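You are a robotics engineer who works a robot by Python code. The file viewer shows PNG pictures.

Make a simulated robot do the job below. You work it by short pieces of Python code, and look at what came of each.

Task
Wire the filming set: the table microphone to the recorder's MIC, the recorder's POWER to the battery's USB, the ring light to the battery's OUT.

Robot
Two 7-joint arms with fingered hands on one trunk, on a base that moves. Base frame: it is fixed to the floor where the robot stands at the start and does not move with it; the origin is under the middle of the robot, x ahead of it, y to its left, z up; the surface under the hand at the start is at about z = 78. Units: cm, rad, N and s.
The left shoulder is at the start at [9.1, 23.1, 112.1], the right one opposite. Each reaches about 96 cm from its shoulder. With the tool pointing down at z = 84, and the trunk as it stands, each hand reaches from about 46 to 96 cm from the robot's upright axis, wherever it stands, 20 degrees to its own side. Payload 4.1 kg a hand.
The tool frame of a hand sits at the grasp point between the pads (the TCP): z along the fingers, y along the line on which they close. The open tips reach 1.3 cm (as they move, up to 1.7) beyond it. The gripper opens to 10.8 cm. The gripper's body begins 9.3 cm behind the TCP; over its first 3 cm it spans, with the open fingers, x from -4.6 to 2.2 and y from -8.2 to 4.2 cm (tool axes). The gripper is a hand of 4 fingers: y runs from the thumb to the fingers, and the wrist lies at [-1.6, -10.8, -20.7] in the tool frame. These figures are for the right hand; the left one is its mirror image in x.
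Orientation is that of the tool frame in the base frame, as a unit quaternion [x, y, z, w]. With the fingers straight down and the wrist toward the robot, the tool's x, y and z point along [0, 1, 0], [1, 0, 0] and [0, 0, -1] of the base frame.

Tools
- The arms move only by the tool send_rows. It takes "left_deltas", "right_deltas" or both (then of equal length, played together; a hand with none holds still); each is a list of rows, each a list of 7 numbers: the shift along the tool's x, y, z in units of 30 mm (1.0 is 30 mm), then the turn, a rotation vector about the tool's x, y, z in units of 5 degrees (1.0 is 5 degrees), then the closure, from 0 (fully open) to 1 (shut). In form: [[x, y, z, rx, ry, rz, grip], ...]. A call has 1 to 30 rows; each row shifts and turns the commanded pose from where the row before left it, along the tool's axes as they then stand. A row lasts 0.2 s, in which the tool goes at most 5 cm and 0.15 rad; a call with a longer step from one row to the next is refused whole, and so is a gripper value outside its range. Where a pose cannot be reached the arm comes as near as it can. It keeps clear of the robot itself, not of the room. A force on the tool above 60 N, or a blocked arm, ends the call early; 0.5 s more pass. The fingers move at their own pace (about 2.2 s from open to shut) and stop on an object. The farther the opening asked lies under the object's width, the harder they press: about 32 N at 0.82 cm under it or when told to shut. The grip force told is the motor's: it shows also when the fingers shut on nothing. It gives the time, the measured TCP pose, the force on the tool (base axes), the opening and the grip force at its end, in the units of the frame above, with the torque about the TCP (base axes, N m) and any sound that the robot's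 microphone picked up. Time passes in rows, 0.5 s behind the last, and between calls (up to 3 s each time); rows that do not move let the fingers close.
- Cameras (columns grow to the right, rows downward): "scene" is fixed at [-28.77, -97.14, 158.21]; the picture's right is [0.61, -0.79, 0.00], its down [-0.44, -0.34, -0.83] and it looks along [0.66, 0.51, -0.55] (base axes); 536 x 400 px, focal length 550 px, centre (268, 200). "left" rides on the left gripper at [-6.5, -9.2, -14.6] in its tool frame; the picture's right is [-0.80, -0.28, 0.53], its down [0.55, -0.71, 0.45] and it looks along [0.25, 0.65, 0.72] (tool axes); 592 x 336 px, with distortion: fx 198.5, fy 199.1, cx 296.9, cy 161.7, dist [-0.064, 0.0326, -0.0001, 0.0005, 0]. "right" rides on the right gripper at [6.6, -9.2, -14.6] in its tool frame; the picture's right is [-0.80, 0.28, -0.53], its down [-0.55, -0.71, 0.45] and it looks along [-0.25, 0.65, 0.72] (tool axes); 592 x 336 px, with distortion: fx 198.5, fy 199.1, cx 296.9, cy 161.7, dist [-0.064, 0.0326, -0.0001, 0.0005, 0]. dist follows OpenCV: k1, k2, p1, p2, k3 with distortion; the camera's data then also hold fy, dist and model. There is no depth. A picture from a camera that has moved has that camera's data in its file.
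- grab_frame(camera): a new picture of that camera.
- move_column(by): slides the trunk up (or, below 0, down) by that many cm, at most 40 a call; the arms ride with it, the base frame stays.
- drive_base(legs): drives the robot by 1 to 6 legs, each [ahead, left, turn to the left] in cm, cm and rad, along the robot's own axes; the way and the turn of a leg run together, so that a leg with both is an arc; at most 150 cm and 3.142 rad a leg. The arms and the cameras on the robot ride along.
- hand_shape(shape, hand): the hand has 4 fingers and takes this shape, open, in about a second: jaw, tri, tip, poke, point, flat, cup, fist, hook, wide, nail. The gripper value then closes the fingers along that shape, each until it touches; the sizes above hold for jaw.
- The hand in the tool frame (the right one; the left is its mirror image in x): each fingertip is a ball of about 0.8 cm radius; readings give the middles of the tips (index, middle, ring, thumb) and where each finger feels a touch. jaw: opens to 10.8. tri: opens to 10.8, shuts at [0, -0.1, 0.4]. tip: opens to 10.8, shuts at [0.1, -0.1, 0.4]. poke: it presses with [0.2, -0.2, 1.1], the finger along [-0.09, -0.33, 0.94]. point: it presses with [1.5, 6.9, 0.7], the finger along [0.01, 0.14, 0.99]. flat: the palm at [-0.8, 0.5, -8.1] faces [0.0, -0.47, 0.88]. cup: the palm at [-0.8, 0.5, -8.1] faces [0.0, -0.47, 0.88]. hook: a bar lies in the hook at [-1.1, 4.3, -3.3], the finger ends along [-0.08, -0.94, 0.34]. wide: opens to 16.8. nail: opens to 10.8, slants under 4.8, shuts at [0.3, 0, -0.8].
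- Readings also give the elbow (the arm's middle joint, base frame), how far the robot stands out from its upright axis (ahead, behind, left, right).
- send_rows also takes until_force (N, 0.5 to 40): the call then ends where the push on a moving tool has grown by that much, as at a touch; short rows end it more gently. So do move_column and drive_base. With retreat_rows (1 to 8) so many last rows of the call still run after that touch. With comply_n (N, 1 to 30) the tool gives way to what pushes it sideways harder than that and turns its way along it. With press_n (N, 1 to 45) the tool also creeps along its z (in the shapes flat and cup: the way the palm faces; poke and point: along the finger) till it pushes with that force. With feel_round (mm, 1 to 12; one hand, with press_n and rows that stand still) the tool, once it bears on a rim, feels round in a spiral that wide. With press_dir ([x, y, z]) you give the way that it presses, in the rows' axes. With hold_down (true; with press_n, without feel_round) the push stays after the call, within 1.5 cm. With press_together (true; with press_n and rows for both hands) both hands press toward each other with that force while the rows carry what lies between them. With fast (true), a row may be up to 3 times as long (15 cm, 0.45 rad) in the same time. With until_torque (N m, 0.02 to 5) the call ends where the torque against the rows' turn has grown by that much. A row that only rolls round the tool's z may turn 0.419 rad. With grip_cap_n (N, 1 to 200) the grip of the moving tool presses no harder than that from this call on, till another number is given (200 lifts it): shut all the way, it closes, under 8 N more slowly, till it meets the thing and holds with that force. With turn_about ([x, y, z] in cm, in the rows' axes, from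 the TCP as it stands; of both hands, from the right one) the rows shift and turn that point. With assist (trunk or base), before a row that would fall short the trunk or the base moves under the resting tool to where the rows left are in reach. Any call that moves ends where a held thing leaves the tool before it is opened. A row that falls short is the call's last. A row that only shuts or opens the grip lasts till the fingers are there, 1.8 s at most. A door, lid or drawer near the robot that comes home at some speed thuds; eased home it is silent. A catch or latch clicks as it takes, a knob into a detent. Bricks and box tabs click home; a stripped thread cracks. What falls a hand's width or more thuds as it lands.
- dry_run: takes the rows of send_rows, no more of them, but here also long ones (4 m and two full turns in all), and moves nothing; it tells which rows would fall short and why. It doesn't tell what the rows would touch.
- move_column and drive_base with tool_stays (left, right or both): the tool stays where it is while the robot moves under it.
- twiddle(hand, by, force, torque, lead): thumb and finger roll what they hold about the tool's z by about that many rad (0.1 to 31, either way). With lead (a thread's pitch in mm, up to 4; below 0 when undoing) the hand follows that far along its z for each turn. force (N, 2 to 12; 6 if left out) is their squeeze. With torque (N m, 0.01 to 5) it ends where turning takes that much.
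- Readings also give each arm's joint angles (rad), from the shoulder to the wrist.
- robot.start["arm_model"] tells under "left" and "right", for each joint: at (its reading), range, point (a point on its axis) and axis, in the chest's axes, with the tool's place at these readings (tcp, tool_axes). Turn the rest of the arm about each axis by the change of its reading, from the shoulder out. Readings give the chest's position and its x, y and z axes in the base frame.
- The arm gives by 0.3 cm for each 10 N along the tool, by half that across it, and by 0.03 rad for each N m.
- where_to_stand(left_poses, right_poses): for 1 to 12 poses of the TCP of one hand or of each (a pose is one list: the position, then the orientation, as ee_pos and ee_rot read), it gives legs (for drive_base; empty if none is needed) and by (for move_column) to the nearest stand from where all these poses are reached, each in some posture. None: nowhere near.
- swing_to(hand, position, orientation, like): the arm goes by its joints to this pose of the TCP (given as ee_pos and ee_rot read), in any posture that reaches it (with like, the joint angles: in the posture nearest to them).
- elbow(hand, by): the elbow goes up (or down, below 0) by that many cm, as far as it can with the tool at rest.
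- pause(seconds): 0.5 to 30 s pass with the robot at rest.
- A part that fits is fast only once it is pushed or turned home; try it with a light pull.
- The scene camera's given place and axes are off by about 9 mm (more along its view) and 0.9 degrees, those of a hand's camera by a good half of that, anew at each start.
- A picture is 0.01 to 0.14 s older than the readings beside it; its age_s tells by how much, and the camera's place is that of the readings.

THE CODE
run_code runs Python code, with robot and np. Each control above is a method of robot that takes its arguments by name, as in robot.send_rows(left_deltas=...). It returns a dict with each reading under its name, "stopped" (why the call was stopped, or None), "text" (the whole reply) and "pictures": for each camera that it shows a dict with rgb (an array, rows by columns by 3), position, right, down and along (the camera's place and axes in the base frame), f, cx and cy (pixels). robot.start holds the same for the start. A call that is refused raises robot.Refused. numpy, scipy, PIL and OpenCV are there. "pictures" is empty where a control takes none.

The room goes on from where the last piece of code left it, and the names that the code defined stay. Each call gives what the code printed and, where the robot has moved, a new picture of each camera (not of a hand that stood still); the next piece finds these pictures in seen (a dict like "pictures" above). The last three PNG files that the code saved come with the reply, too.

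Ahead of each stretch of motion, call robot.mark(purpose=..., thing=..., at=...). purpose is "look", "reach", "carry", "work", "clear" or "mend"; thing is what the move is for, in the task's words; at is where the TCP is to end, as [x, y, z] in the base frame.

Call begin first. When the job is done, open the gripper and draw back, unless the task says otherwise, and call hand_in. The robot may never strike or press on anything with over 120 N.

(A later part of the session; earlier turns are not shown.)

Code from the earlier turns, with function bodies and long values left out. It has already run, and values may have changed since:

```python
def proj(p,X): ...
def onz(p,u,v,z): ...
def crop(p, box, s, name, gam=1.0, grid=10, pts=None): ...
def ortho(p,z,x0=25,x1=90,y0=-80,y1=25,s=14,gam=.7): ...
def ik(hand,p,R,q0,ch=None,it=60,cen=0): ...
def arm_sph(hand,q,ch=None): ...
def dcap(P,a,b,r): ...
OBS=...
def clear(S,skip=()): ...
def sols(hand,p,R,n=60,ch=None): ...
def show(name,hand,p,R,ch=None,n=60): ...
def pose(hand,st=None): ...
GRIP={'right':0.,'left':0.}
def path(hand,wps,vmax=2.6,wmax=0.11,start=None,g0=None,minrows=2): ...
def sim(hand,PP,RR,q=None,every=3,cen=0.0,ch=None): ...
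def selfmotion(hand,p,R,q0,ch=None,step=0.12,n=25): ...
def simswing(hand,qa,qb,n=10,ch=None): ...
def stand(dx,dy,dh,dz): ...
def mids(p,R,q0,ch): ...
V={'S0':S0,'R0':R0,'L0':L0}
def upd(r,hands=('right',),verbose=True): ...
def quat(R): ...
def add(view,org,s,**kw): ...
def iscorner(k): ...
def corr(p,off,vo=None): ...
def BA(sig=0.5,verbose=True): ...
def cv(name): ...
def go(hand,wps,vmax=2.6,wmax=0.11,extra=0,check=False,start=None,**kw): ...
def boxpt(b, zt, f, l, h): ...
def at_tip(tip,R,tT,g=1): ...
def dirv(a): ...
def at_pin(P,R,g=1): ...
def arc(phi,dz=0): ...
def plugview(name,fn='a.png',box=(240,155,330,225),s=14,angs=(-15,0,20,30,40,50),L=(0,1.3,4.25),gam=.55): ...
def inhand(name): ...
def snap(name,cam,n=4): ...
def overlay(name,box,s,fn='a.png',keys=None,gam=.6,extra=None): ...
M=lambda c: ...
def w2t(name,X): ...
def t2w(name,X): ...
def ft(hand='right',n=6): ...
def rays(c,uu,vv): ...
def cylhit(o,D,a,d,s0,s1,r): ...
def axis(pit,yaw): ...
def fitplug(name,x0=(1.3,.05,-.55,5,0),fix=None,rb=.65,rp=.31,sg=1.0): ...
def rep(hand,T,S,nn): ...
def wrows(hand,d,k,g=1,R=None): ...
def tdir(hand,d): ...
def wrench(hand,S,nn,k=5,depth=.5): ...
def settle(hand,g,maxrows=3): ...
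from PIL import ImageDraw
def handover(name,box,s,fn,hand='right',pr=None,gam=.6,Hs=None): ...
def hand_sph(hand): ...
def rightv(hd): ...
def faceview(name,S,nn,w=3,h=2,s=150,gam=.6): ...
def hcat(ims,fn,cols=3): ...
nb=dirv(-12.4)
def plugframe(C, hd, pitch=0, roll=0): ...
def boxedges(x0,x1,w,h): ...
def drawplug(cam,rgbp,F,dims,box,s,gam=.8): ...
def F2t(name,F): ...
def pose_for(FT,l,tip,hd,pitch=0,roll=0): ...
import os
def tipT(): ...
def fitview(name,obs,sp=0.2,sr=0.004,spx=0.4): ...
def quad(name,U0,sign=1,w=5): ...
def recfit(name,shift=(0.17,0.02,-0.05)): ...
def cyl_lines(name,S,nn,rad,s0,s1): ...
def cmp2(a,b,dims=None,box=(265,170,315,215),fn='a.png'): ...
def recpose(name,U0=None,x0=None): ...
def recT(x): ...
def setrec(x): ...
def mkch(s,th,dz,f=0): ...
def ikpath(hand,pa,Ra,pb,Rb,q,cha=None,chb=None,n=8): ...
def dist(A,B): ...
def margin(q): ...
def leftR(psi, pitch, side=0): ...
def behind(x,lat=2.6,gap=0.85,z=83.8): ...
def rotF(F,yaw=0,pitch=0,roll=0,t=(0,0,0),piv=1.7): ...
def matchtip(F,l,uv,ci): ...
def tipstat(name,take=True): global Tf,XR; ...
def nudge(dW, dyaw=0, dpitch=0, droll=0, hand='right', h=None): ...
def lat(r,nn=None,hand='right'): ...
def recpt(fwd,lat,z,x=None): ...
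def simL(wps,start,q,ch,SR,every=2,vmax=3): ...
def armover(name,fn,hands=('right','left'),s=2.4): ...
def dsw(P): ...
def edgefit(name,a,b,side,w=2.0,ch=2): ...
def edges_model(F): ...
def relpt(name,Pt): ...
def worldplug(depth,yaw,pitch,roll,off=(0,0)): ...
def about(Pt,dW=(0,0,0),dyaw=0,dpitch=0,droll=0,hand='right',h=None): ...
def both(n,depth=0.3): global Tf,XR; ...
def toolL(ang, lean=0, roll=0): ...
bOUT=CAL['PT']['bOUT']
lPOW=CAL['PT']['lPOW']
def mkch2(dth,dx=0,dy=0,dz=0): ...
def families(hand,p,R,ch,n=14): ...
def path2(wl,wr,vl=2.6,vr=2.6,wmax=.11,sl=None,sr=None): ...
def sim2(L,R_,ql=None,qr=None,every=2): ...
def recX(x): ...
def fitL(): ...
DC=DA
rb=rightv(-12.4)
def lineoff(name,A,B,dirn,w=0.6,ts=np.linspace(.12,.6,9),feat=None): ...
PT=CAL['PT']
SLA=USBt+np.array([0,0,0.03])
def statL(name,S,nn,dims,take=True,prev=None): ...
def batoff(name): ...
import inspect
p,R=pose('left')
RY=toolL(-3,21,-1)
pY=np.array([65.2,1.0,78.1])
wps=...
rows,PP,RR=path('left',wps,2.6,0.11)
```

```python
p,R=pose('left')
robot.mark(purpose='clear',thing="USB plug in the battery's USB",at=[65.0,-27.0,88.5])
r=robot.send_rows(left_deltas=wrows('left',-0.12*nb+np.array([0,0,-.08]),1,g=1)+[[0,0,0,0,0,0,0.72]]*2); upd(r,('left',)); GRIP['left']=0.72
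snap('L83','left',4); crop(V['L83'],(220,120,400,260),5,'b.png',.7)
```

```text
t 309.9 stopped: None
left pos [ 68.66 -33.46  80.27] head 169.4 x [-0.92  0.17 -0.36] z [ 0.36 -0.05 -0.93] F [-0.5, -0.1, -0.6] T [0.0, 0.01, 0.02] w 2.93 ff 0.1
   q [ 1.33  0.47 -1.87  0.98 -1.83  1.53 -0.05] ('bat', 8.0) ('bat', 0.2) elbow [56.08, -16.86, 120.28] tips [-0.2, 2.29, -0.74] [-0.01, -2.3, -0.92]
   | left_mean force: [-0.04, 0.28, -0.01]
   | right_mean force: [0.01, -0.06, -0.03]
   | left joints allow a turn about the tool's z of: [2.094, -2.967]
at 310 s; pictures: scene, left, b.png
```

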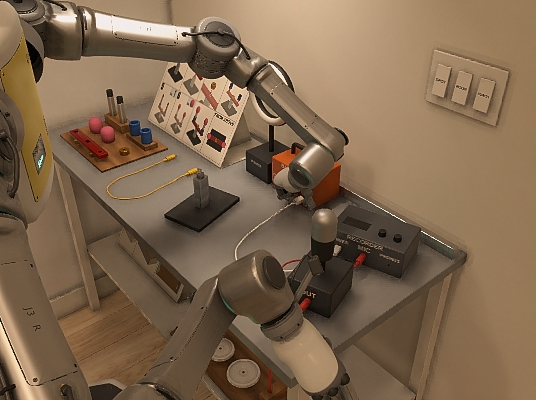

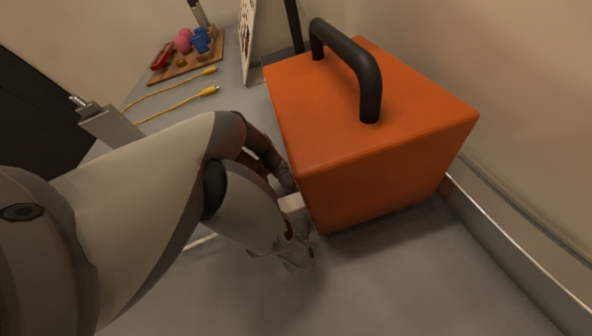

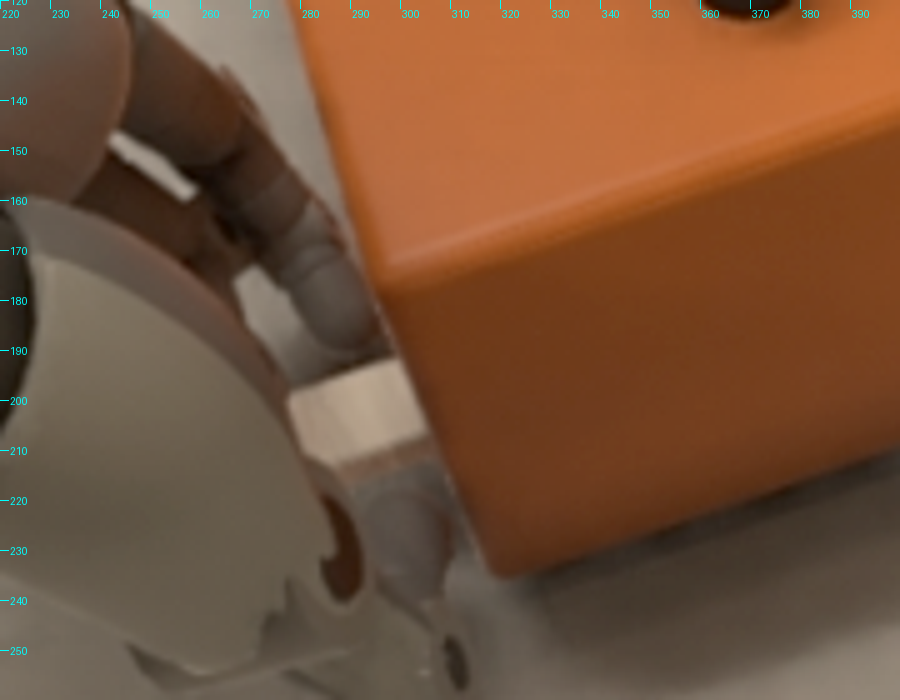

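```python
p,R=pose('left')
robot.mark(purpose='reach',thing="ring light's lead (yellow), first plug",at=[65.2,1.0,81.1])
wps=[(p-1.0*nb+[0,0,3.2],R,0.72),(np.array([65.0,-27,88.5]),toolL(-9,21,-1),0.72),(np.array([66,-12,89.5]),toolL(-6,21,-1),0.72),(pY+[0,-0.7,7],RY,0.72),(pY+[0,0,3.0],RY,0.72)]
r=go('left',wps,2.4)
snap('L84','left',6); snap('S84','scene',6)
ortho(cv('L84'),78.65,58,72,-5,16,60,.7).save('a.png')
crop(V['L84'],(220,120,400,260),6,'b.png',.7)
```

```text
t 315.4 stopped: None
left pos [65.04  1.21 81.03] head 176.6 x [-0.93  0.06 -0.36] z [ 0.36 -0.   -0.93] F [0.5, 0.1, 0.1] T [0.0, 0.02, -0.02] w 2.91 ff 0.1
   q [ 1.25  1.17 -2.07  1.82 -2.09  1.38  0.34] ('post', 4.6) ('post', 5.2) elbow [61.55, 8.71, 127.28] tips [-0.2, 2.29, -0.74] [0.05, -2.26, -0.79]
   | left joints allow a turn about the tool's z of: [1.222, -6.283]
at 315 s; pictures: scene, left, a.png, b.png
```

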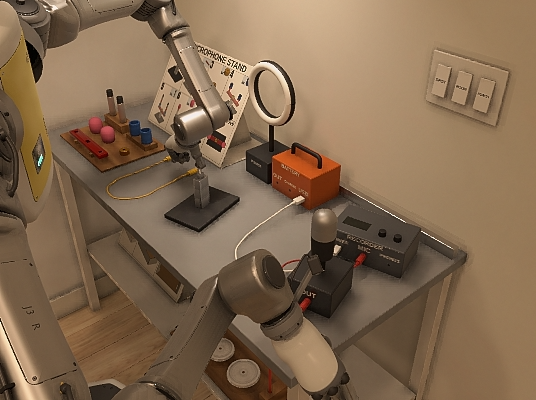

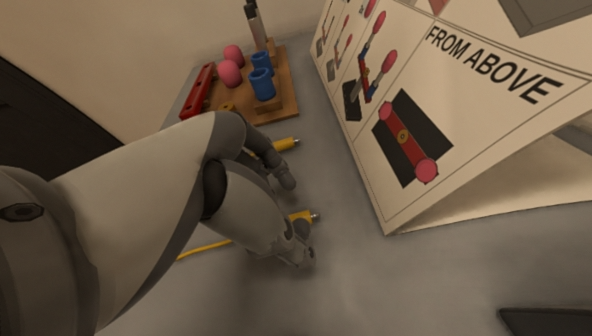

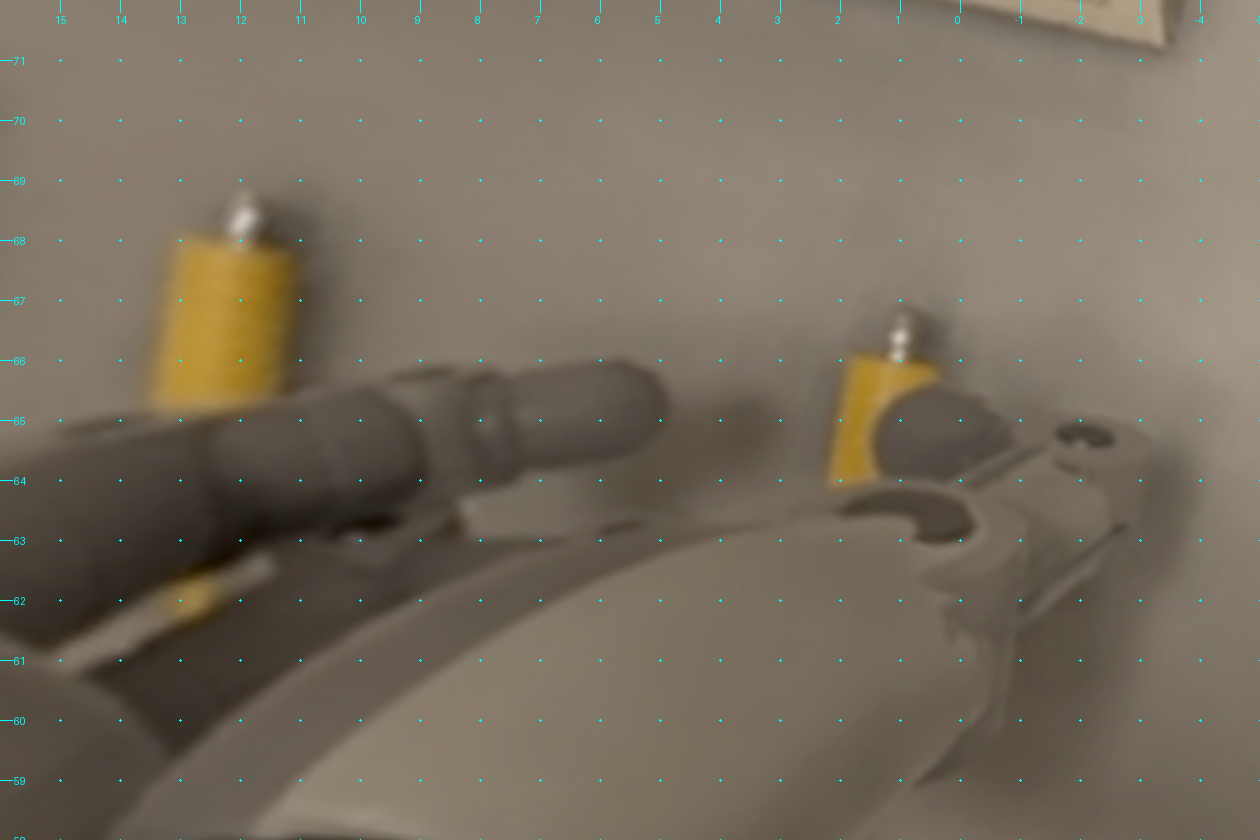

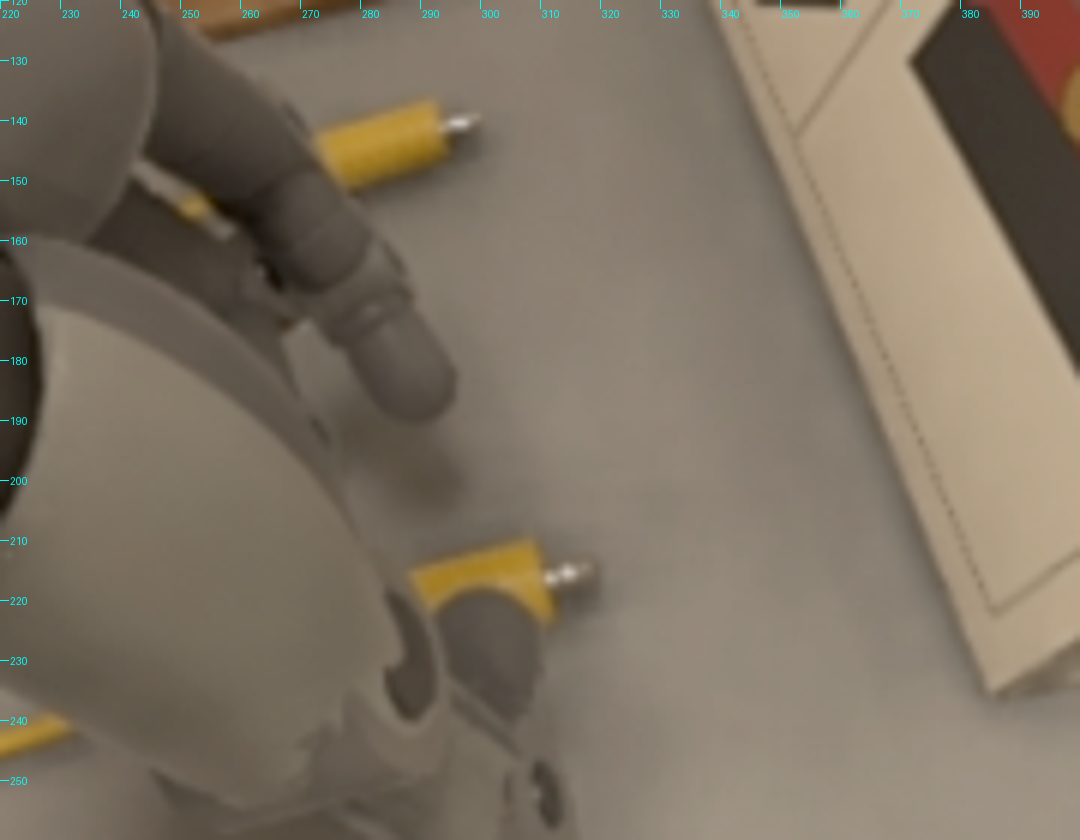

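```python
def cylpts(cam,F,x0,x1,r):
    C,R=F; o=cam['position']; ax=R[:,0]; v=C-o; v=v-(v@ax)*ax; d=np.linalg.norm(v); v/=d; s=np.cross(ax,v)
    k=r/d; a=-k*v+np.sqrt(1-k*k)*s; b=-k*v-np.sqrt(1-k*k)*s
    L=[[C+x0*ax+r*e,C+x1*ax+r*e] for e in(a,b)]
    th=np.linspace(0,2*np.pi,25)
    for x in(x0,x1): L.append([C+x*ax+r*(np.cos(t)*v+np.sin(t)*s) for t in th])
    return L
def drawcyl(cam,rgbp,F,dims,box,s,gam=.7,extra=None):
    L,W,H,l,w,h=dims
    im=crop(rgbp,box,s,'tmp.png',gam); d=ImageDraw.Draw(im); os.remove('tmp.png')
    for E,col in((cylpts(cam,F,-L,0,W/2),(0,255,0)),(cylpts(cam,F,0,l,w/2),(255,0,0))):
        for e in E:
            uv=(proj(cam,np.array(e))-box[:2])*s; d.line([tuple(x) for x in uv],fill=col)
    for e in (extra or []):
        uv=(proj(cam,np.array(e))-box[:2])*s; d.line([tuple(x) for x in uv],fill=(0,200,255))
    return im
DY=(3.0,1.3,1.3,0.9,0.55,0.55)
FY1=plugframe([66.0,1.02,78.69],-9); FY2=plugframe([67.93,12.05,78.69],-9)
ims=[drawcyl(cv('L84'),V['L84'],FY1,DY,(278,200,328,235),13),drawcyl(cv('L84'),V['L84'],FY2,DY,(260,125,310,160),13),
     drawcyl(cv('L83'),V['L83'],FY1,DY,(185,75,235,110),13),drawcyl(cv('L83'),V['L83'],FY2,DY,(185,55,235,90),13),
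     drawcyl(cv('S82'),V['S82'],FY1,DY,(168,155,218,190),13),drawcyl(cv('S82'),V['S82'],FY2,DY,(145,140,195,175),13)]
hcat(ims,'a.png',2)
```

```text
at 315 s; pictures: a.png
```

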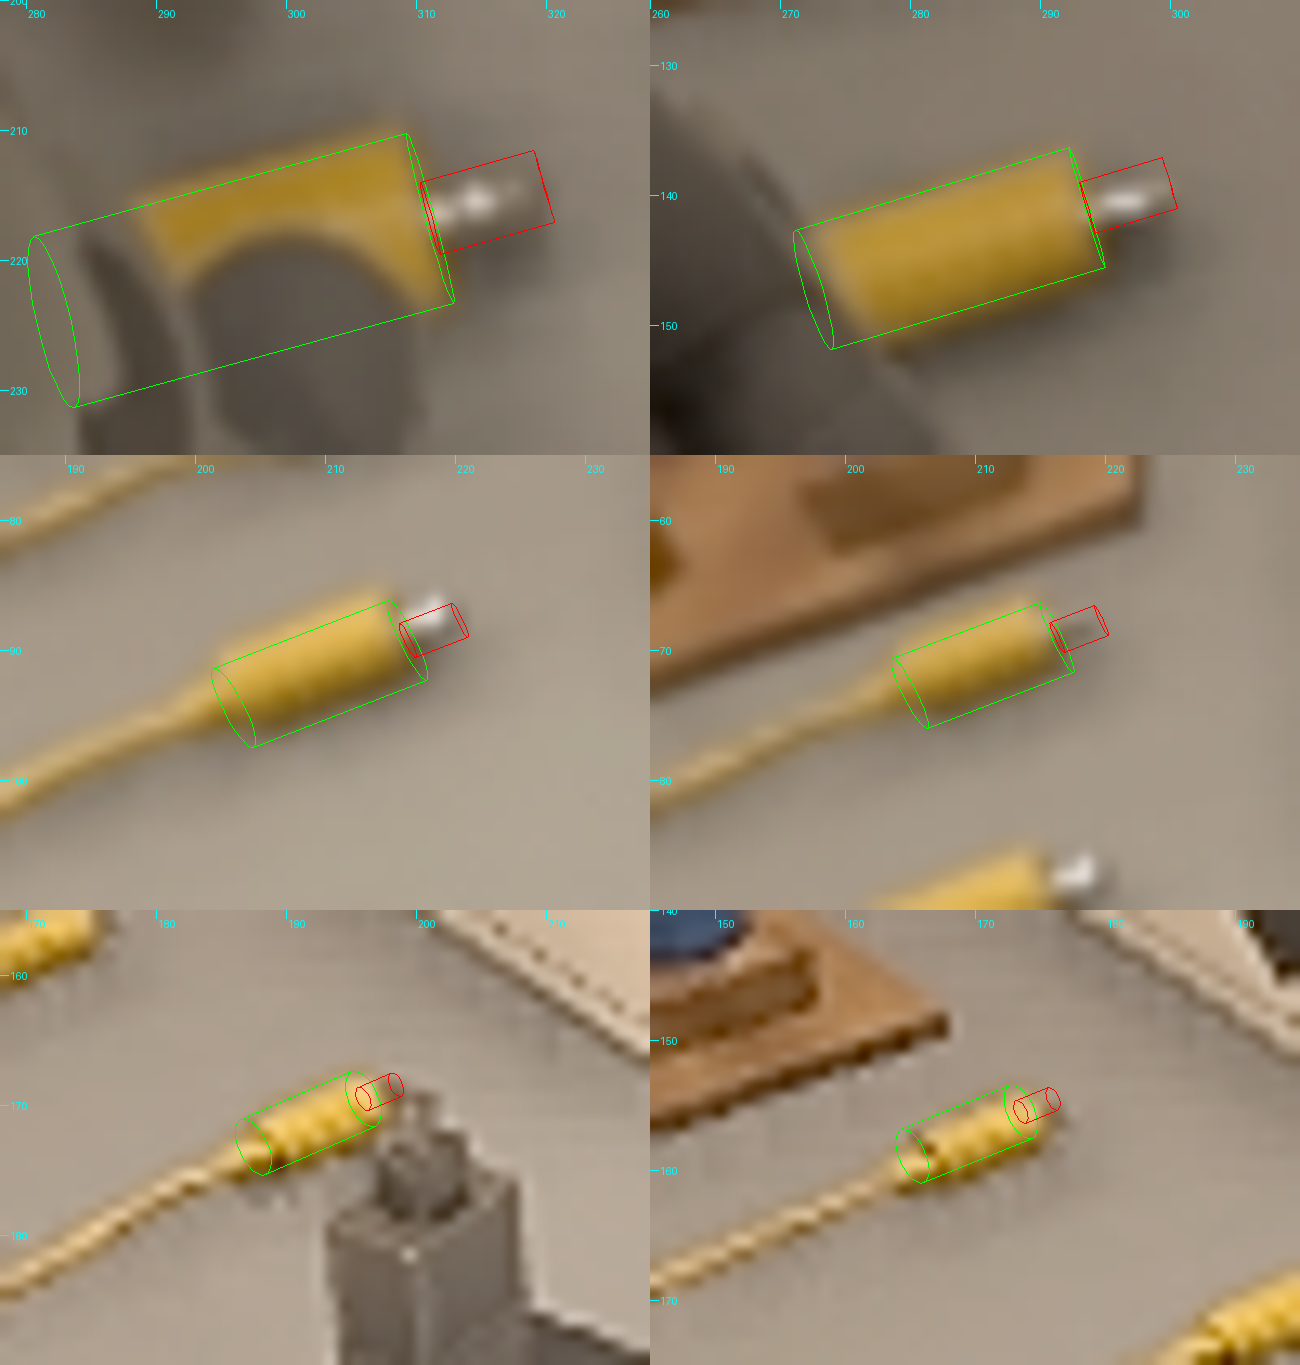

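```python
DY=(3.0,1.38,1.38,0.86,0.55,0.55)
FY1=plugframe([65.98,1.02,78.73],-9)
RY=toolL(-9,21,-1); pin=FY1[0]-1.4*FY1[1][:,0]
pY=pin-RY@np.array([-0.17,-0.03,-0.6]); print(pin,pY)
pY[2]=78.12
robot.mark(purpose='reach',thing="ring light's lead (yellow), first plug",at=list(map(float,pY)))
r=go('left',[(pY+[0,0,0.65],RY,0.76)],1.0,0.06)
snap('L85','left',6)
p,R=pose('left'); tips=np.array(r['left_fingertips'])
for t in (tips[0],tips[3]): print(FY1[1].T@(p+R@t-FY1[0]), FY1[1].T@(t2w('L85',t)-FY1[0]))
drawcyl(cv('L85'),V['L85'],FY1,DY,(270,170,335,230),16).save('a.png')
```

```text
[64.6   1.24 78.73] [64.66  1.27 78.11]
t 316.5 stopped: None
left pos [64.82  1.28 78.9 ] head 170.9 x [-0.92  0.15 -0.36] z [ 0.36 -0.04 -0.93] F [1.2, -0.5, -0.5] T [0.01, 0.02, -0.05] w 2.57 ff 0.1
   q [ 1.21  1.13 -2.09  1.82 -2.19  1.36  0.35] ('post', 3.3) ('post', 4.0) elbow [61.27, 8.03, 125.72] tips [-0.27, 2.16, -0.69] [0.05, -2.23, -0.86]
   | left joints allow a turn about the tool's z of: [1.047, -5.585]
[-1.2   2.22  0.95] [-1.13  2.3   0.96]
[-1.53 -2.17  0.92] [-1.48 -2.1   0.92]
at 317 s; pictures: scene, left, a.png
```

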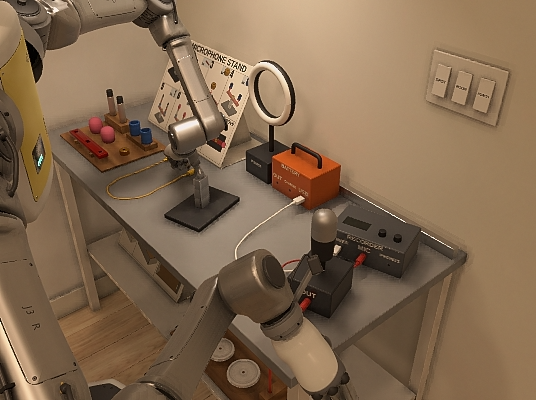

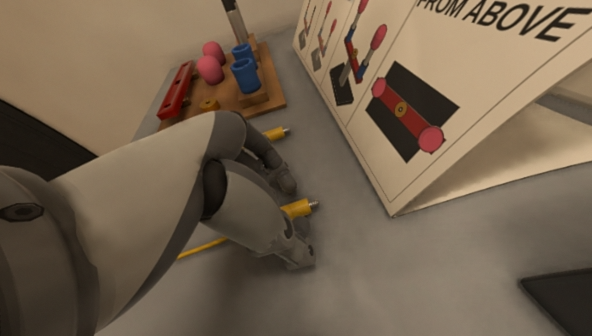

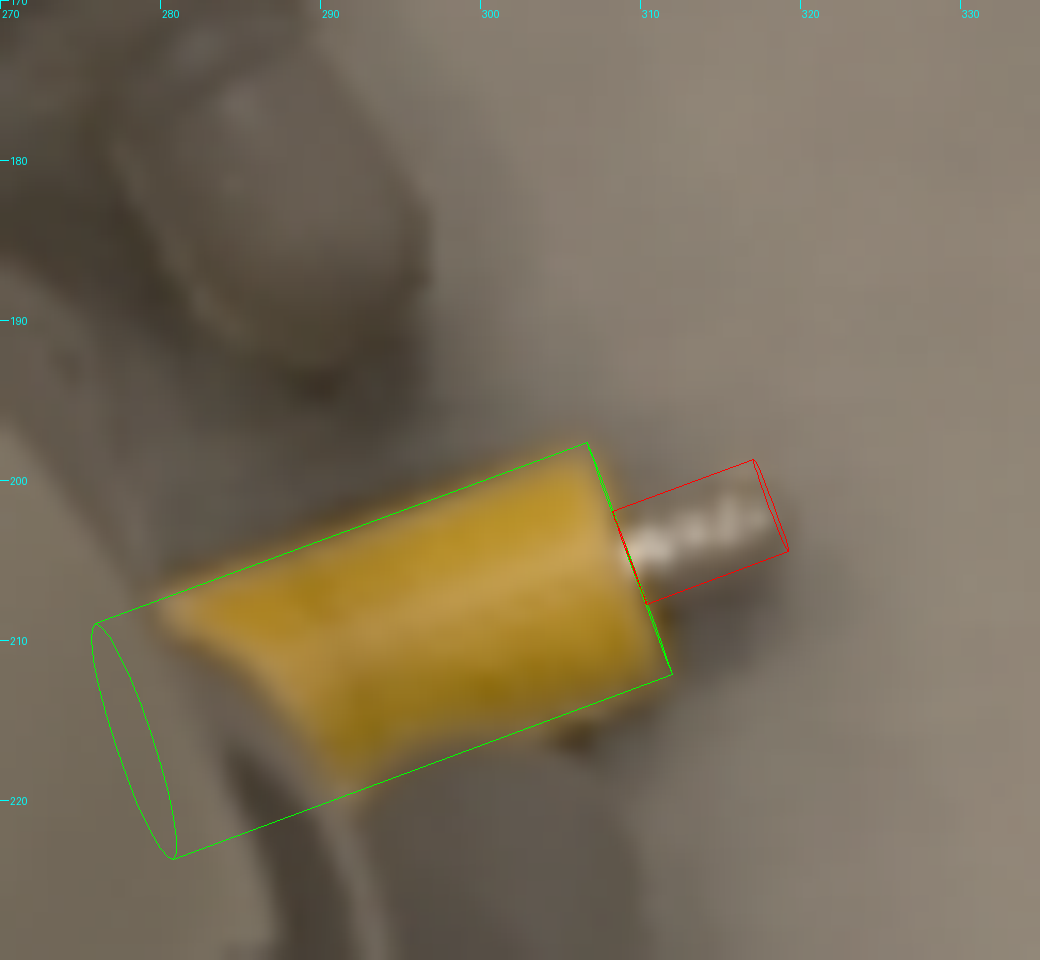

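```python
p,R=pose('left')
r=robot.send_rows(left_deltas=wrows('left',-0.1*FY1[1][:,0]+np.array([0,-0.05,-0.55]),2,g=0.76)); upd(r,verbose=False)
r=settle('left',0.76)
robot.mark(purpose='work',thing="ring light's lead (yellow), first plug: pinch",at=list(map(float,pose('left')[0])))
r=robot.send_rows(left_deltas=[[0,0,0,0,0,0,1]]*8,grip_cap_n=5,press_n=3,press_dir=tdir('left',[0,0,-1])); upd(r,('left',)); GRIP['left']=1
snap('L86','left',6)
drawcyl(cv('L86'),V['L86'],FY1,DY,(270,170,335,230),16).save('a.png')
```

```text
t 319.2 stopped: None
left pos [64.74  1.13 78.17] head 171.0 x [-0.92  0.15 -0.36] z [ 0.36 -0.04 -0.93] F [0.1, -1.0, 2.0] T [-0.06, 0.0, 0.0] w 2.6 ff 0.1
   q [ 1.2   1.12 -2.08  1.81 -2.19  1.36  0.36] ('post', 2.7) ('post', 3.6) elbow [61.22, 7.85, 124.96] tips [-0.27, 2.16, -0.69] [0.01, -2.06, -0.85]
   | left_mean force: [0.07, -0.67, 1.91]
   | left_touch: [-, -, -, [0.48, -1.58, -0.08]]
   | right_mean force: [-0.03, 0.19, -0.11]
   | left joints allow a turn about the tool's z of: [1.047, -5.585]
t 321.8 stopped: None
left pos [64.59  1.15 78.  ] head 170.9 x [-0.92  0.15 -0.36] z [ 0.36 -0.04 -0.93] F [-0.1, 0.1, 1.7] T [-0.02, 0.02, -0.01] w 1.03 ff 5.4
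   q [ 1.2   1.12 -2.08  1.81 -2.19  1.36  0.36] ('post', 2.7) ('post', 3.5) elbow [61.25, 7.93, 124.72] tips [-0.28, 1.18, -0.83] [-0.11, -1.27, -0.94]
   | left_mean force: [-0.06, -0.64, 2.63]
   | left_touch: [[-0.09, 0.72, -0.71], -, -, [0.02, -0.75, -0.49]]
   | right_mean force: [-0.01, -0.1, 0.01]
   | left joints allow a turn about the tool's z of: [1.047, -5.585]
at 322 s; pictures: scene, left, a.png
```

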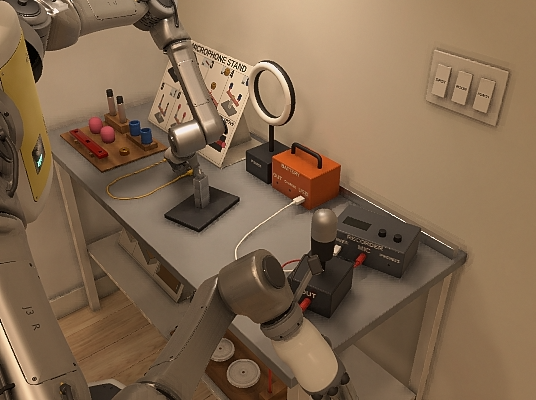

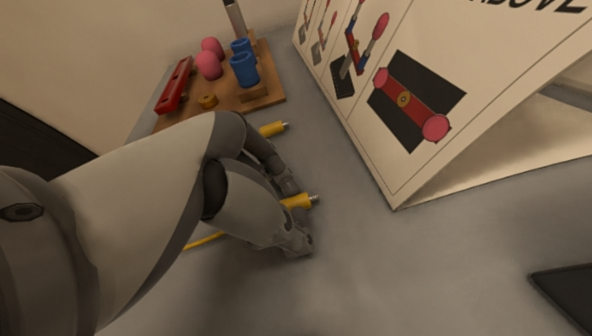

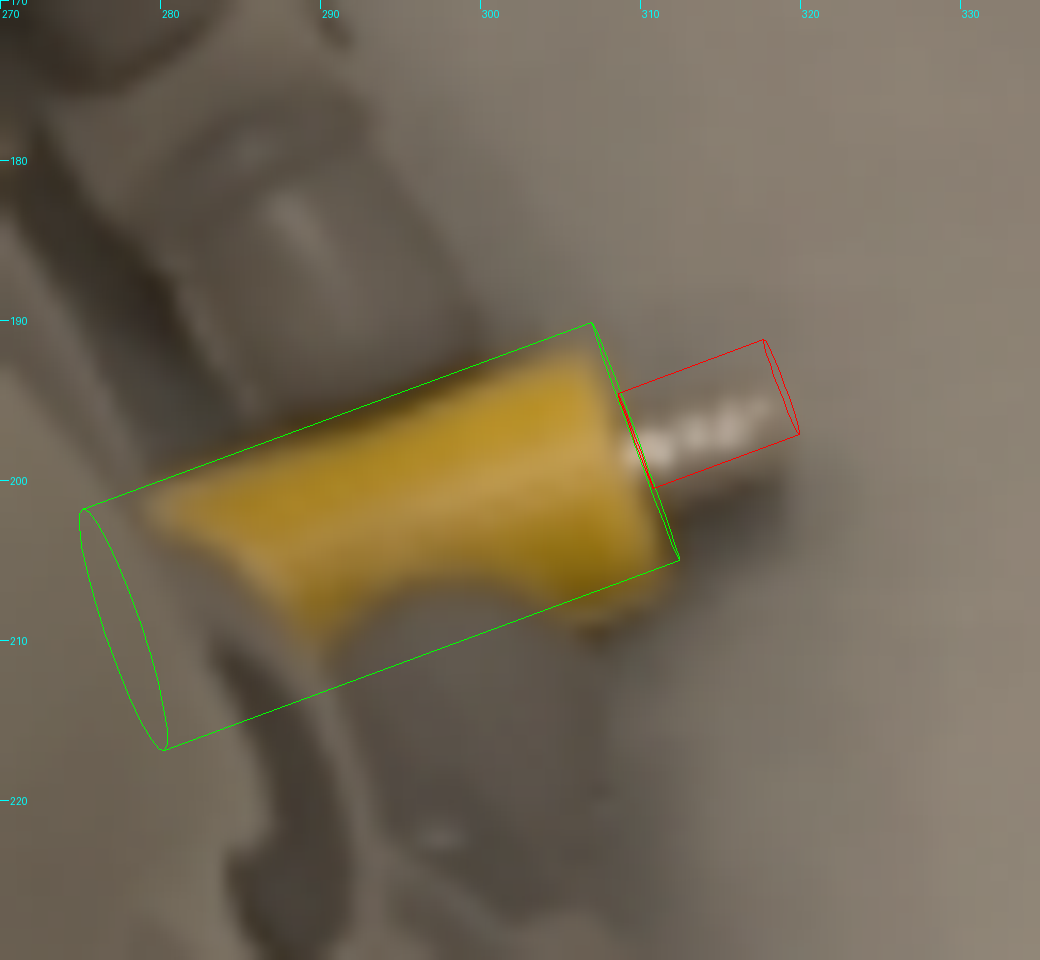

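```python
FY1g=plugframe([65.92,0.87,78.73],-9.3)
FT=F2t('L86',FY1g); DC=DY; print(FT)
p,R=pose('left'); pG=p.copy(); RG=R.copy()
robot.mark(purpose='carry',thing="ring light's lead, first plug, to the battery's OUT",at=list(map(float,bOUT-2.3*nb+[0,0,-0.7])))
r=robot.send_rows(left_deltas=[[0,0,0,0,0,0,1]]*2+wrows('left',[0,0,2.4],3),grip_cap_n=20); upd(r,('left',))
snap('L87','left',6)
BY=(275,170,335,220)
hcat([drawcyl(inhand(n),V[n],FT,DY,BY,11) for n in('L86','L87')],'a.png',2)
```

```text
(array([-1.51, -0.13, -0.19]), array([[-0.93, -0.  , -0.36],
       [-0.01,  1.  ,  0.01],
       [ 0.36,  0.02, -0.93]]))
t 323.3 stopped: None
left pos [64.71  1.18 80.34] head 170.9 x [-0.92  0.15 -0.36] z [ 0.36 -0.04 -0.93] F [0.3, 0.3, 0.3] T [-0.02, -0.02, 0.03] w 1.0 ff 8.9
   q [ 1.24  1.16 -2.08  1.86 -2.18  1.38  0.34] ('post', 4.3) ('post', 4.8) elbow [61.22, 8.58, 126.75] tips [-0.28, 1.18, -0.83] [-0.11, -1.27, -0.94]
   | left_touch: [[-0.23, 0.76, -0.7], -, -, [-0.07, -0.69, -0.81]]
   | left joints allow a turn about the tool's z of: [1.047, -5.76]
at 323 s; pictures: scene, left, a.png
```

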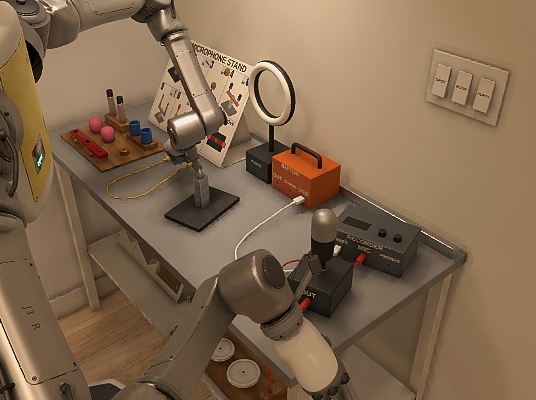

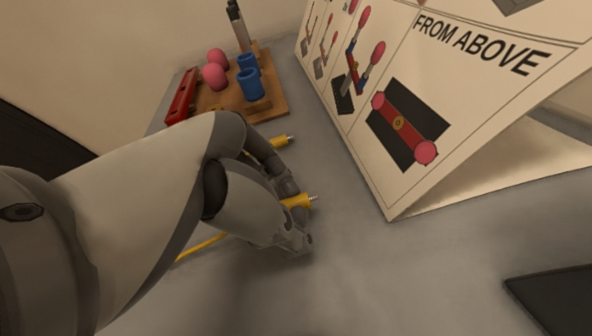

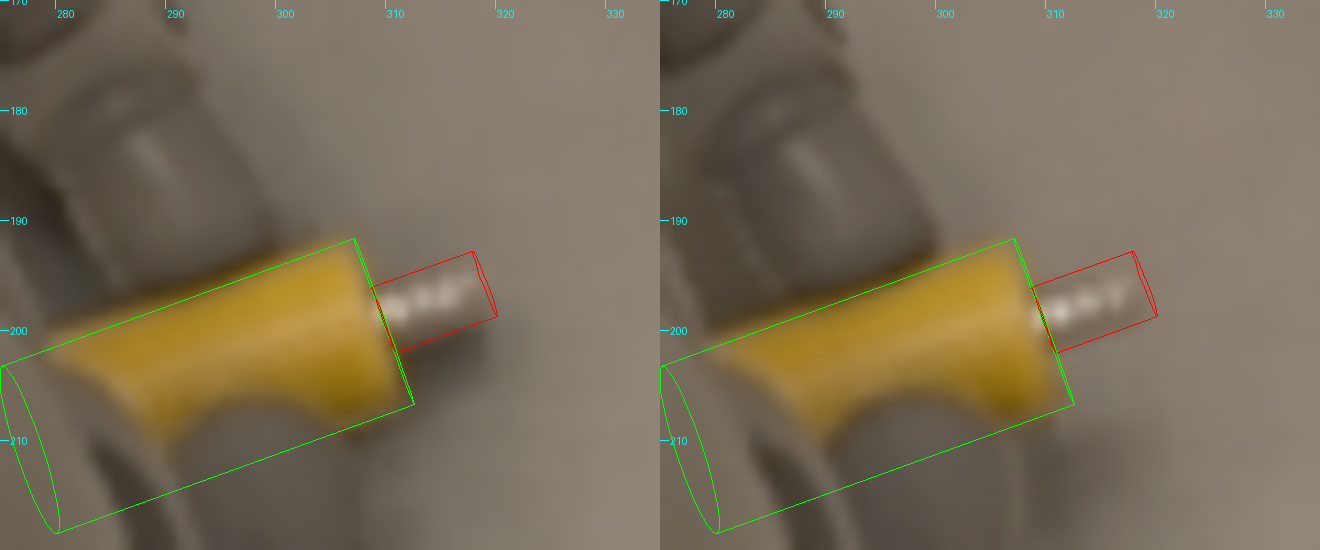

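```python
hb=-12.4
pI,RI=pose_for(FT,DY[3],bOUT,hb); print(pI,RI)
pre=pI-3.0*nb+[0,0,0.1]
wps=[(np.array([65.3,-1.5,85.0]),RG,1),(np.array([66,-11,87.5]),RI,1),(np.array([66.2,-19.5,85.5]),RI,1),(pre,RI,1)]
rows,PP,RR=path('left',wps,2.0,0.11); print(len(rows))
q=sim('left',PP,RR,every=1)
print(robot.dry_run(left_deltas=rows)['text'][:200])
q2,e=ik('left',pI+0.9*nb,RI,q); A,H=arm_sph('left',q2); print(q2,e,clear(A),clear(H,('table',)))
```

```text
[ 69.4  -23.31  80.23] [[-0.91  0.21  0.36]
 [ 0.2   0.98 -0.06]
 [-0.36  0.01 -0.93]]
20
1 [64.8  1.1 80.7] [ 1.24  1.16 -2.08  1.86 -2.17  1.39  0.34] 0.0 ('post', 4.3) ('post', 4.8) [ 62.   9. 127.]
2 [64.9  0.7 81.8] [ 1.27  1.17 -2.08  1.88 -2.15  1.4   0.32] 0.02 ('post', 4.8) ('post', 5.3) [ 62.   9. 128.]
3 [65.1 -0.1 83.4] [ 1.3   1.19 -2.07  1.9  -2.13  1.43  0.31] 0.0 ('post', 5.6) ('card', 5.9) [ 62.   9. 129.]
4 [65.2 -1.1 84.7] [ 1.33  1.19 -2.06  1.91 -2.1   1.45  0.29] 0.0 ('post', 6.1) ('card', 5.5) [ 62.   9. 129.]
5 [65.4 -2.3 85.4] [ 1.35  1.18 -2.05  1.91 -2.09  1.46  0.28] 0.0 ('post', 6.4) ('card', 5.1) [ 62.   8. 130.]
6 [65.5 -3.7 86.1] [ 1.36  1.16 -2.04  1.9  -2.07  1.47  0.27] 0.0 ('post', 6.6) ('card', 4.7) [ 62.   7. 130.]
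7 [65.7 -5.4 86.6] [ 1.38  1.13 -2.02  1.89 -2.04  1.49  0.26] 0.0 ('post', 6.9) ('card', 4.7) [ 62.   6. 130.]
8 [65.8 -7.2 87.1] [ 1.39  1.11 -2.01  1.87 -2.02  1.5   0.25] 0.0 ('post', 7.3) ('card', 4.7) [ 62.   5. 130.]
9 [65.9 -9.  87.4] [ 1.4   1.07 -2.    1.84 -2.    1.52  0.24] 0.0 ('post', 7.7) ('card', 5.0) [ 62.   3. 130.]
10 [ 66.  -10.8  87.5] [ 1.41  1.04 -1.98  1.82 -1.99  1.53  0.23] 0.0 ('post', 8.2) ('post', 5.4) [ 62.   2. 130.]
11 [ 66.  -12.5  87.4] [ 1.41  1.   -1.97  1.78 -1.97  1.54  0.22] 0.0 ('post', 8.6) ('post', 5.5) [ 62.   1. 130.]
12 [ 66.1 -14.3  87.2] [ 1.41  0.96 -1.96  1.74 -1.95  1.54  0.21] 0.0 ('post', 9.2) ('post', 5.7) [ 62.  -1. 129.]
13 [ 66.1 -16.1  86.8] [ 1.41  0.92 -1.94  1.69 -1.94  1.55  0.2 ] 0.0 ('ring', 9.4) ('post', 5.3) [ 62.  -2. 128.]
14 [ 66.1 -17.8  86.3] [ 1.4   0.88 -1.93  1.64 -1.92  1.55  0.2 ] 0.0 ('ring', 9.2) ('post', 5.1) [ 62.  -4. 128.]
15 [ 66.2 -19.2  85.7] [ 1.4   0.84 -1.92  1.6  -1.92  1.55  0.19] 0.0 ('ring', 9.0) ('post', 5.2) [ 62.  -5. 127.]
16 [ 66.2 -20.3  84.8] [ 1.39  0.81 -1.92  1.55 -1.91  1.55  0.18] 0.0 ('ring', 9.0) ('bat', 5.3) [ 61.  -6. 126.]
17 [ 66.3 -21.3  83.5] [ 1.37  0.77 -1.92  1.5  -1.92  1.54  0.17] 0.0 ('ring', 8.8) ('bat', 4.9) [ 61.  -7. 125.]
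18 [ 66.4 -22.1  81.8] [ 1.34  0.73 -1.91  1.44 -1.92  1.53  0.16] 0.0 ('ring', 8.8) ('bat', 4.7) [ 61.  -8. 124.]
19 [ 66.4 -22.5  80.7] [ 1.32  0.71 -1.91  1.41 -1.93  1.52  0.15] 0.02 ('ring', 8.8) ('bat', 4.6) [ 60.  -9. 123.]
20 [ 66.5 -22.7  80.3] [ 1.32  0.7  -1.91  1.39 -1.93  1.51  0.15] 0.0 ('ring', 8.8) ('bat', 4.5) [ 60.  -9. 122.]
every row is in reach
left fingertips at the last pose, as now bent (base frame): [[66.6, -21.5, 81.1], [63.3, -22.3, 85.8], [61.3, -22.1, 85.9], [65.9, -23.9, 81.1]]
[ 1.31  0.69 -1.91  1.27 -1.92  1.48  0.03] 0.0012859833478165814 ('ring', 6.6) ('bat', 0.6)
at 323 s; pictures: scene
```

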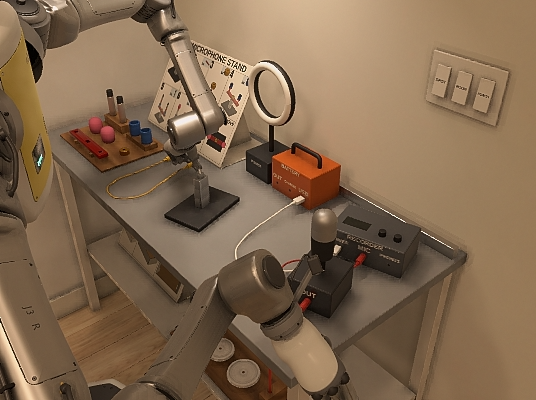

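```python
pre=pI-4.0*nb+[0,0,0.1]
wps=[(np.array([65.3,-1.5,85.0]),RG,1),(np.array([65.8,-11,87.0]),RI,1),(np.array([65.6,-19.3,85.0]),RI,1),(pre,RI,1)]
r=go('left',wps,1.9)
snap('L88','left',8); snap('S88','scene',6)
hcat([drawcyl(inhand(n),V[n],FT,DY,BY,11) for n in('L87','L88')],'a.png',2)
overlay('L88',(250,100,450,280),6,'b.png')
hcat([faceview('L88',bOUT,nb,3,2,100),faceview('L88',lPOW,nb,3,2,100)],'c.png',2)
```

```text
t 328.7 stopped: None
left pos [ 65.53 -22.46  80.27] head 168.0 x [-0.91  0.19 -0.36] z [ 0.35 -0.06 -0.93] F [0.2, 0.7, 0.0] T [0.0, -0.01, -0.04] w 1.02 ff 8.9
   q [ 1.32  0.72 -1.91  1.44 -1.94  1.52  0.17] ('ring', 9.4) ('post', 5.1) elbow [59.91, -8.16, 122.57] tips [-0.33, 1.15, -0.83] [-0.11, -1.27, -0.94]
   | left_touch: [[-0.22, 0.59, -0.72], -, -, [-0.16, -0.66, -0.83]]
   | left joints allow a turn about the tool's z of: [1.745, -2.967]
at 329 s; pictures: scene, left, a.png, b.png, c.png
```

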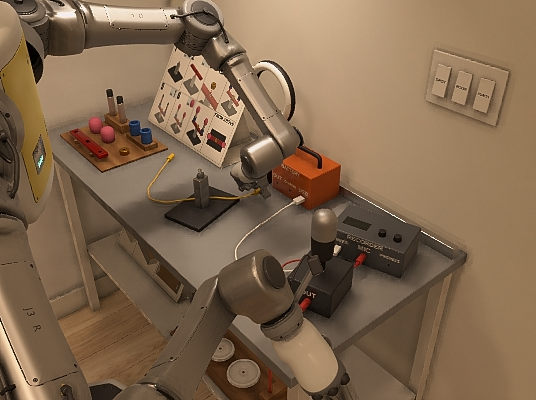

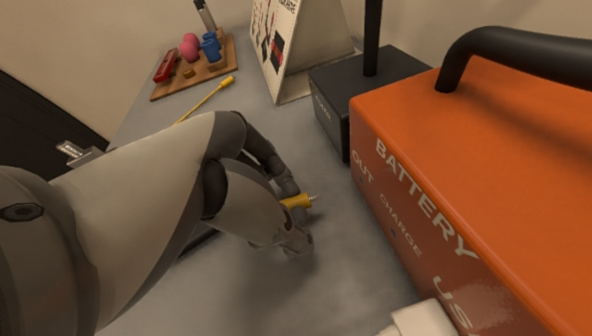

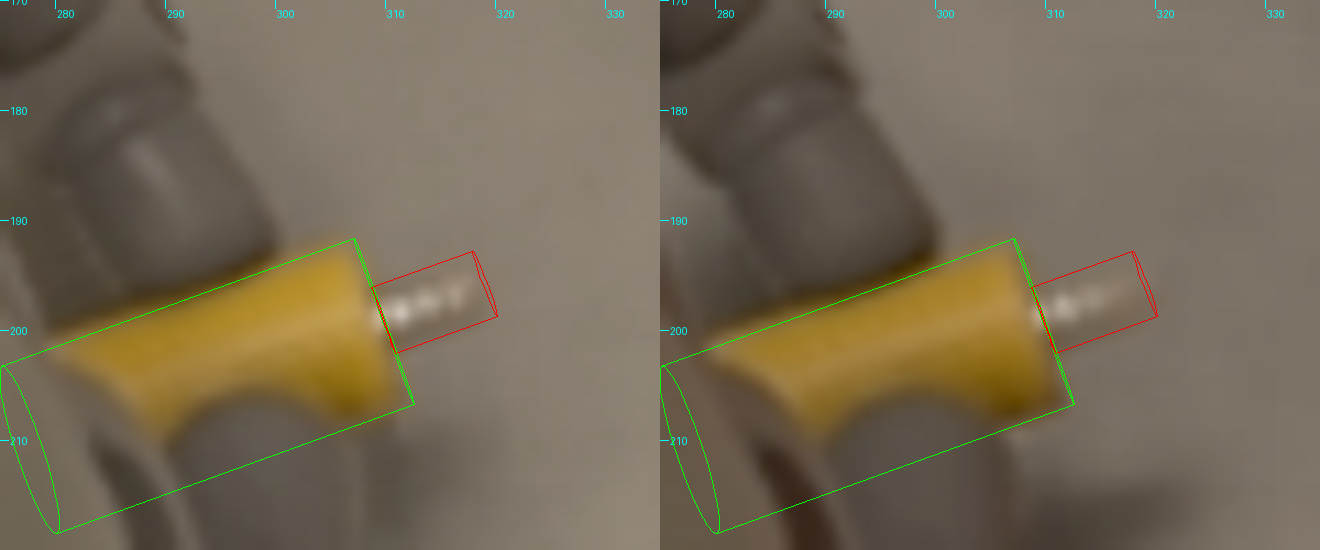

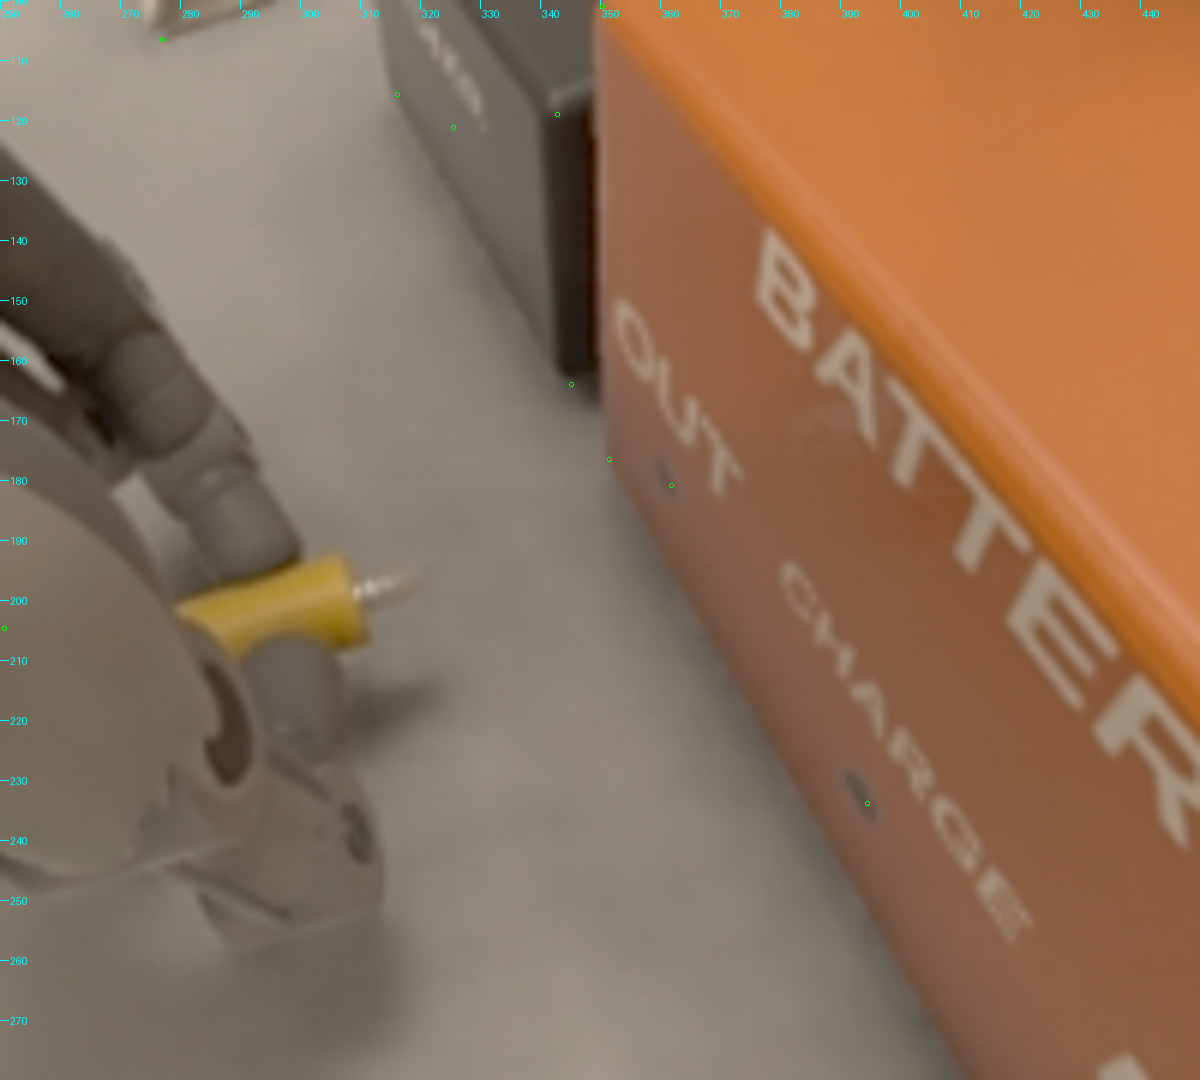

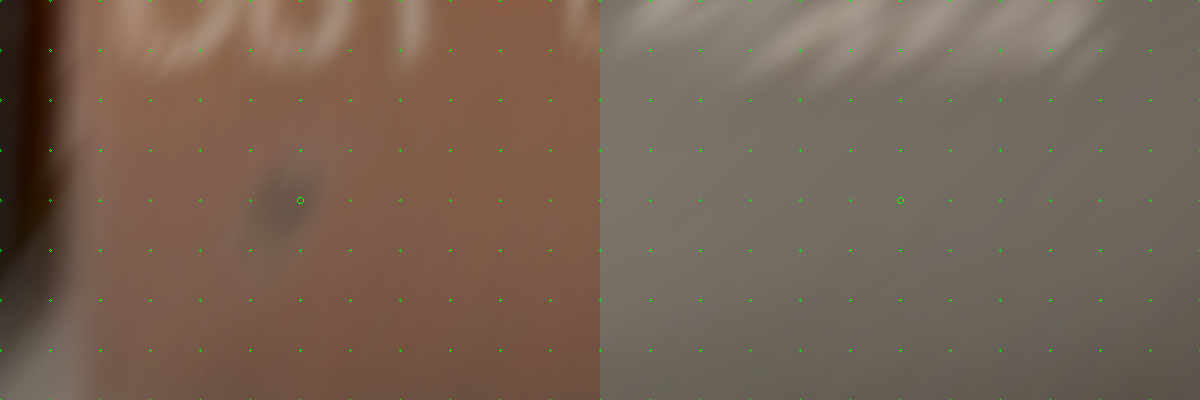

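```python
def blob(name,u,v,rad=6,f=lambda g:g[...,0]-g[...,2]):
    g=V[name]['rgb'].astype(float); s=f(g); u0,v0=int(u),int(v); W=s[v0-rad:v0+rad+1,u0-rad:u0+rad+1]
    w=np.clip(np.median(W)-W-0.25*(np.median(W)-W.min()),0,None); yy,xx=np.mgrid[v0-rad:v0+rad+1,u0-rad:u0+rad+1]+.5
    return (w*xx).sum()/w.sum(),(w*yy).sum()/w.sum()
c=cv('L88')
for k,(u,v) in dict(bOUT=(361,180),bCHG=(393,232)).items():
    uv=blob('L88',u,v,5); X=onz(c,*uv,80.94); d=X-PT[k]; print(k,uv,proj(c,PT[k][None]),'fwd %.2f right %.2f'%(d@nb,d@rb))
    if k=='bOUT': SO=X
batoff('L88')
T=t2w('L88',tipT()); d=T-SO; print('tip rel. socket (cam) fwd %.2f right %.2f up %.2f'%(d@nb,d@rb,d[2]))
p,R=pose('left'); d=p+R@tipT()-SO; print('reading',d@nb,d@rb,d[2]); print('plug axis',R@FT[1][:,0], nb)
crop(V['L88'],(345,165,405,245),14,'a.png',.7,pts=[blob('L88',361,180,5),blob('L88',393,232,5)])
ortho(cv('S88'),78.65,36,76,-30,20,24,.7).save('b.png')
```

```text
bOUT (np.float64(360.27022653721684), np.float64(180.81391585760517)) [[361.86 180.87]] fwd -0.11 right -0.07
bCHG (np.float64(393.2902397260274), np.float64(232.4666095890411)) [[394.6  233.88]] fwd -0.02 right -0.13
numpy/_core/fromnumeric.py:3860: RuntimeWarning: Mean of empty slice.
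  return _methods._mean(a, axis=axis, dtype=dtype,
numpy/_core/_methods.py:144: RuntimeWarning: invalid value encountered in scalar divide
  ret = ret.dtype.type(ret / rcount)
   battery seen shifted: right nan / nan, fwd edge nan
tip rel. socket (cam) fwd -3.87 right -0.05 up -0.01
reading -3.840831374139672 0.06920612166487199 0.043121293571331876
plug axis [ 0.98 -0.21 -0.01] [ 0.98 -0.21  0.  ]
at 329 s; pictures: a.png, b.png
```

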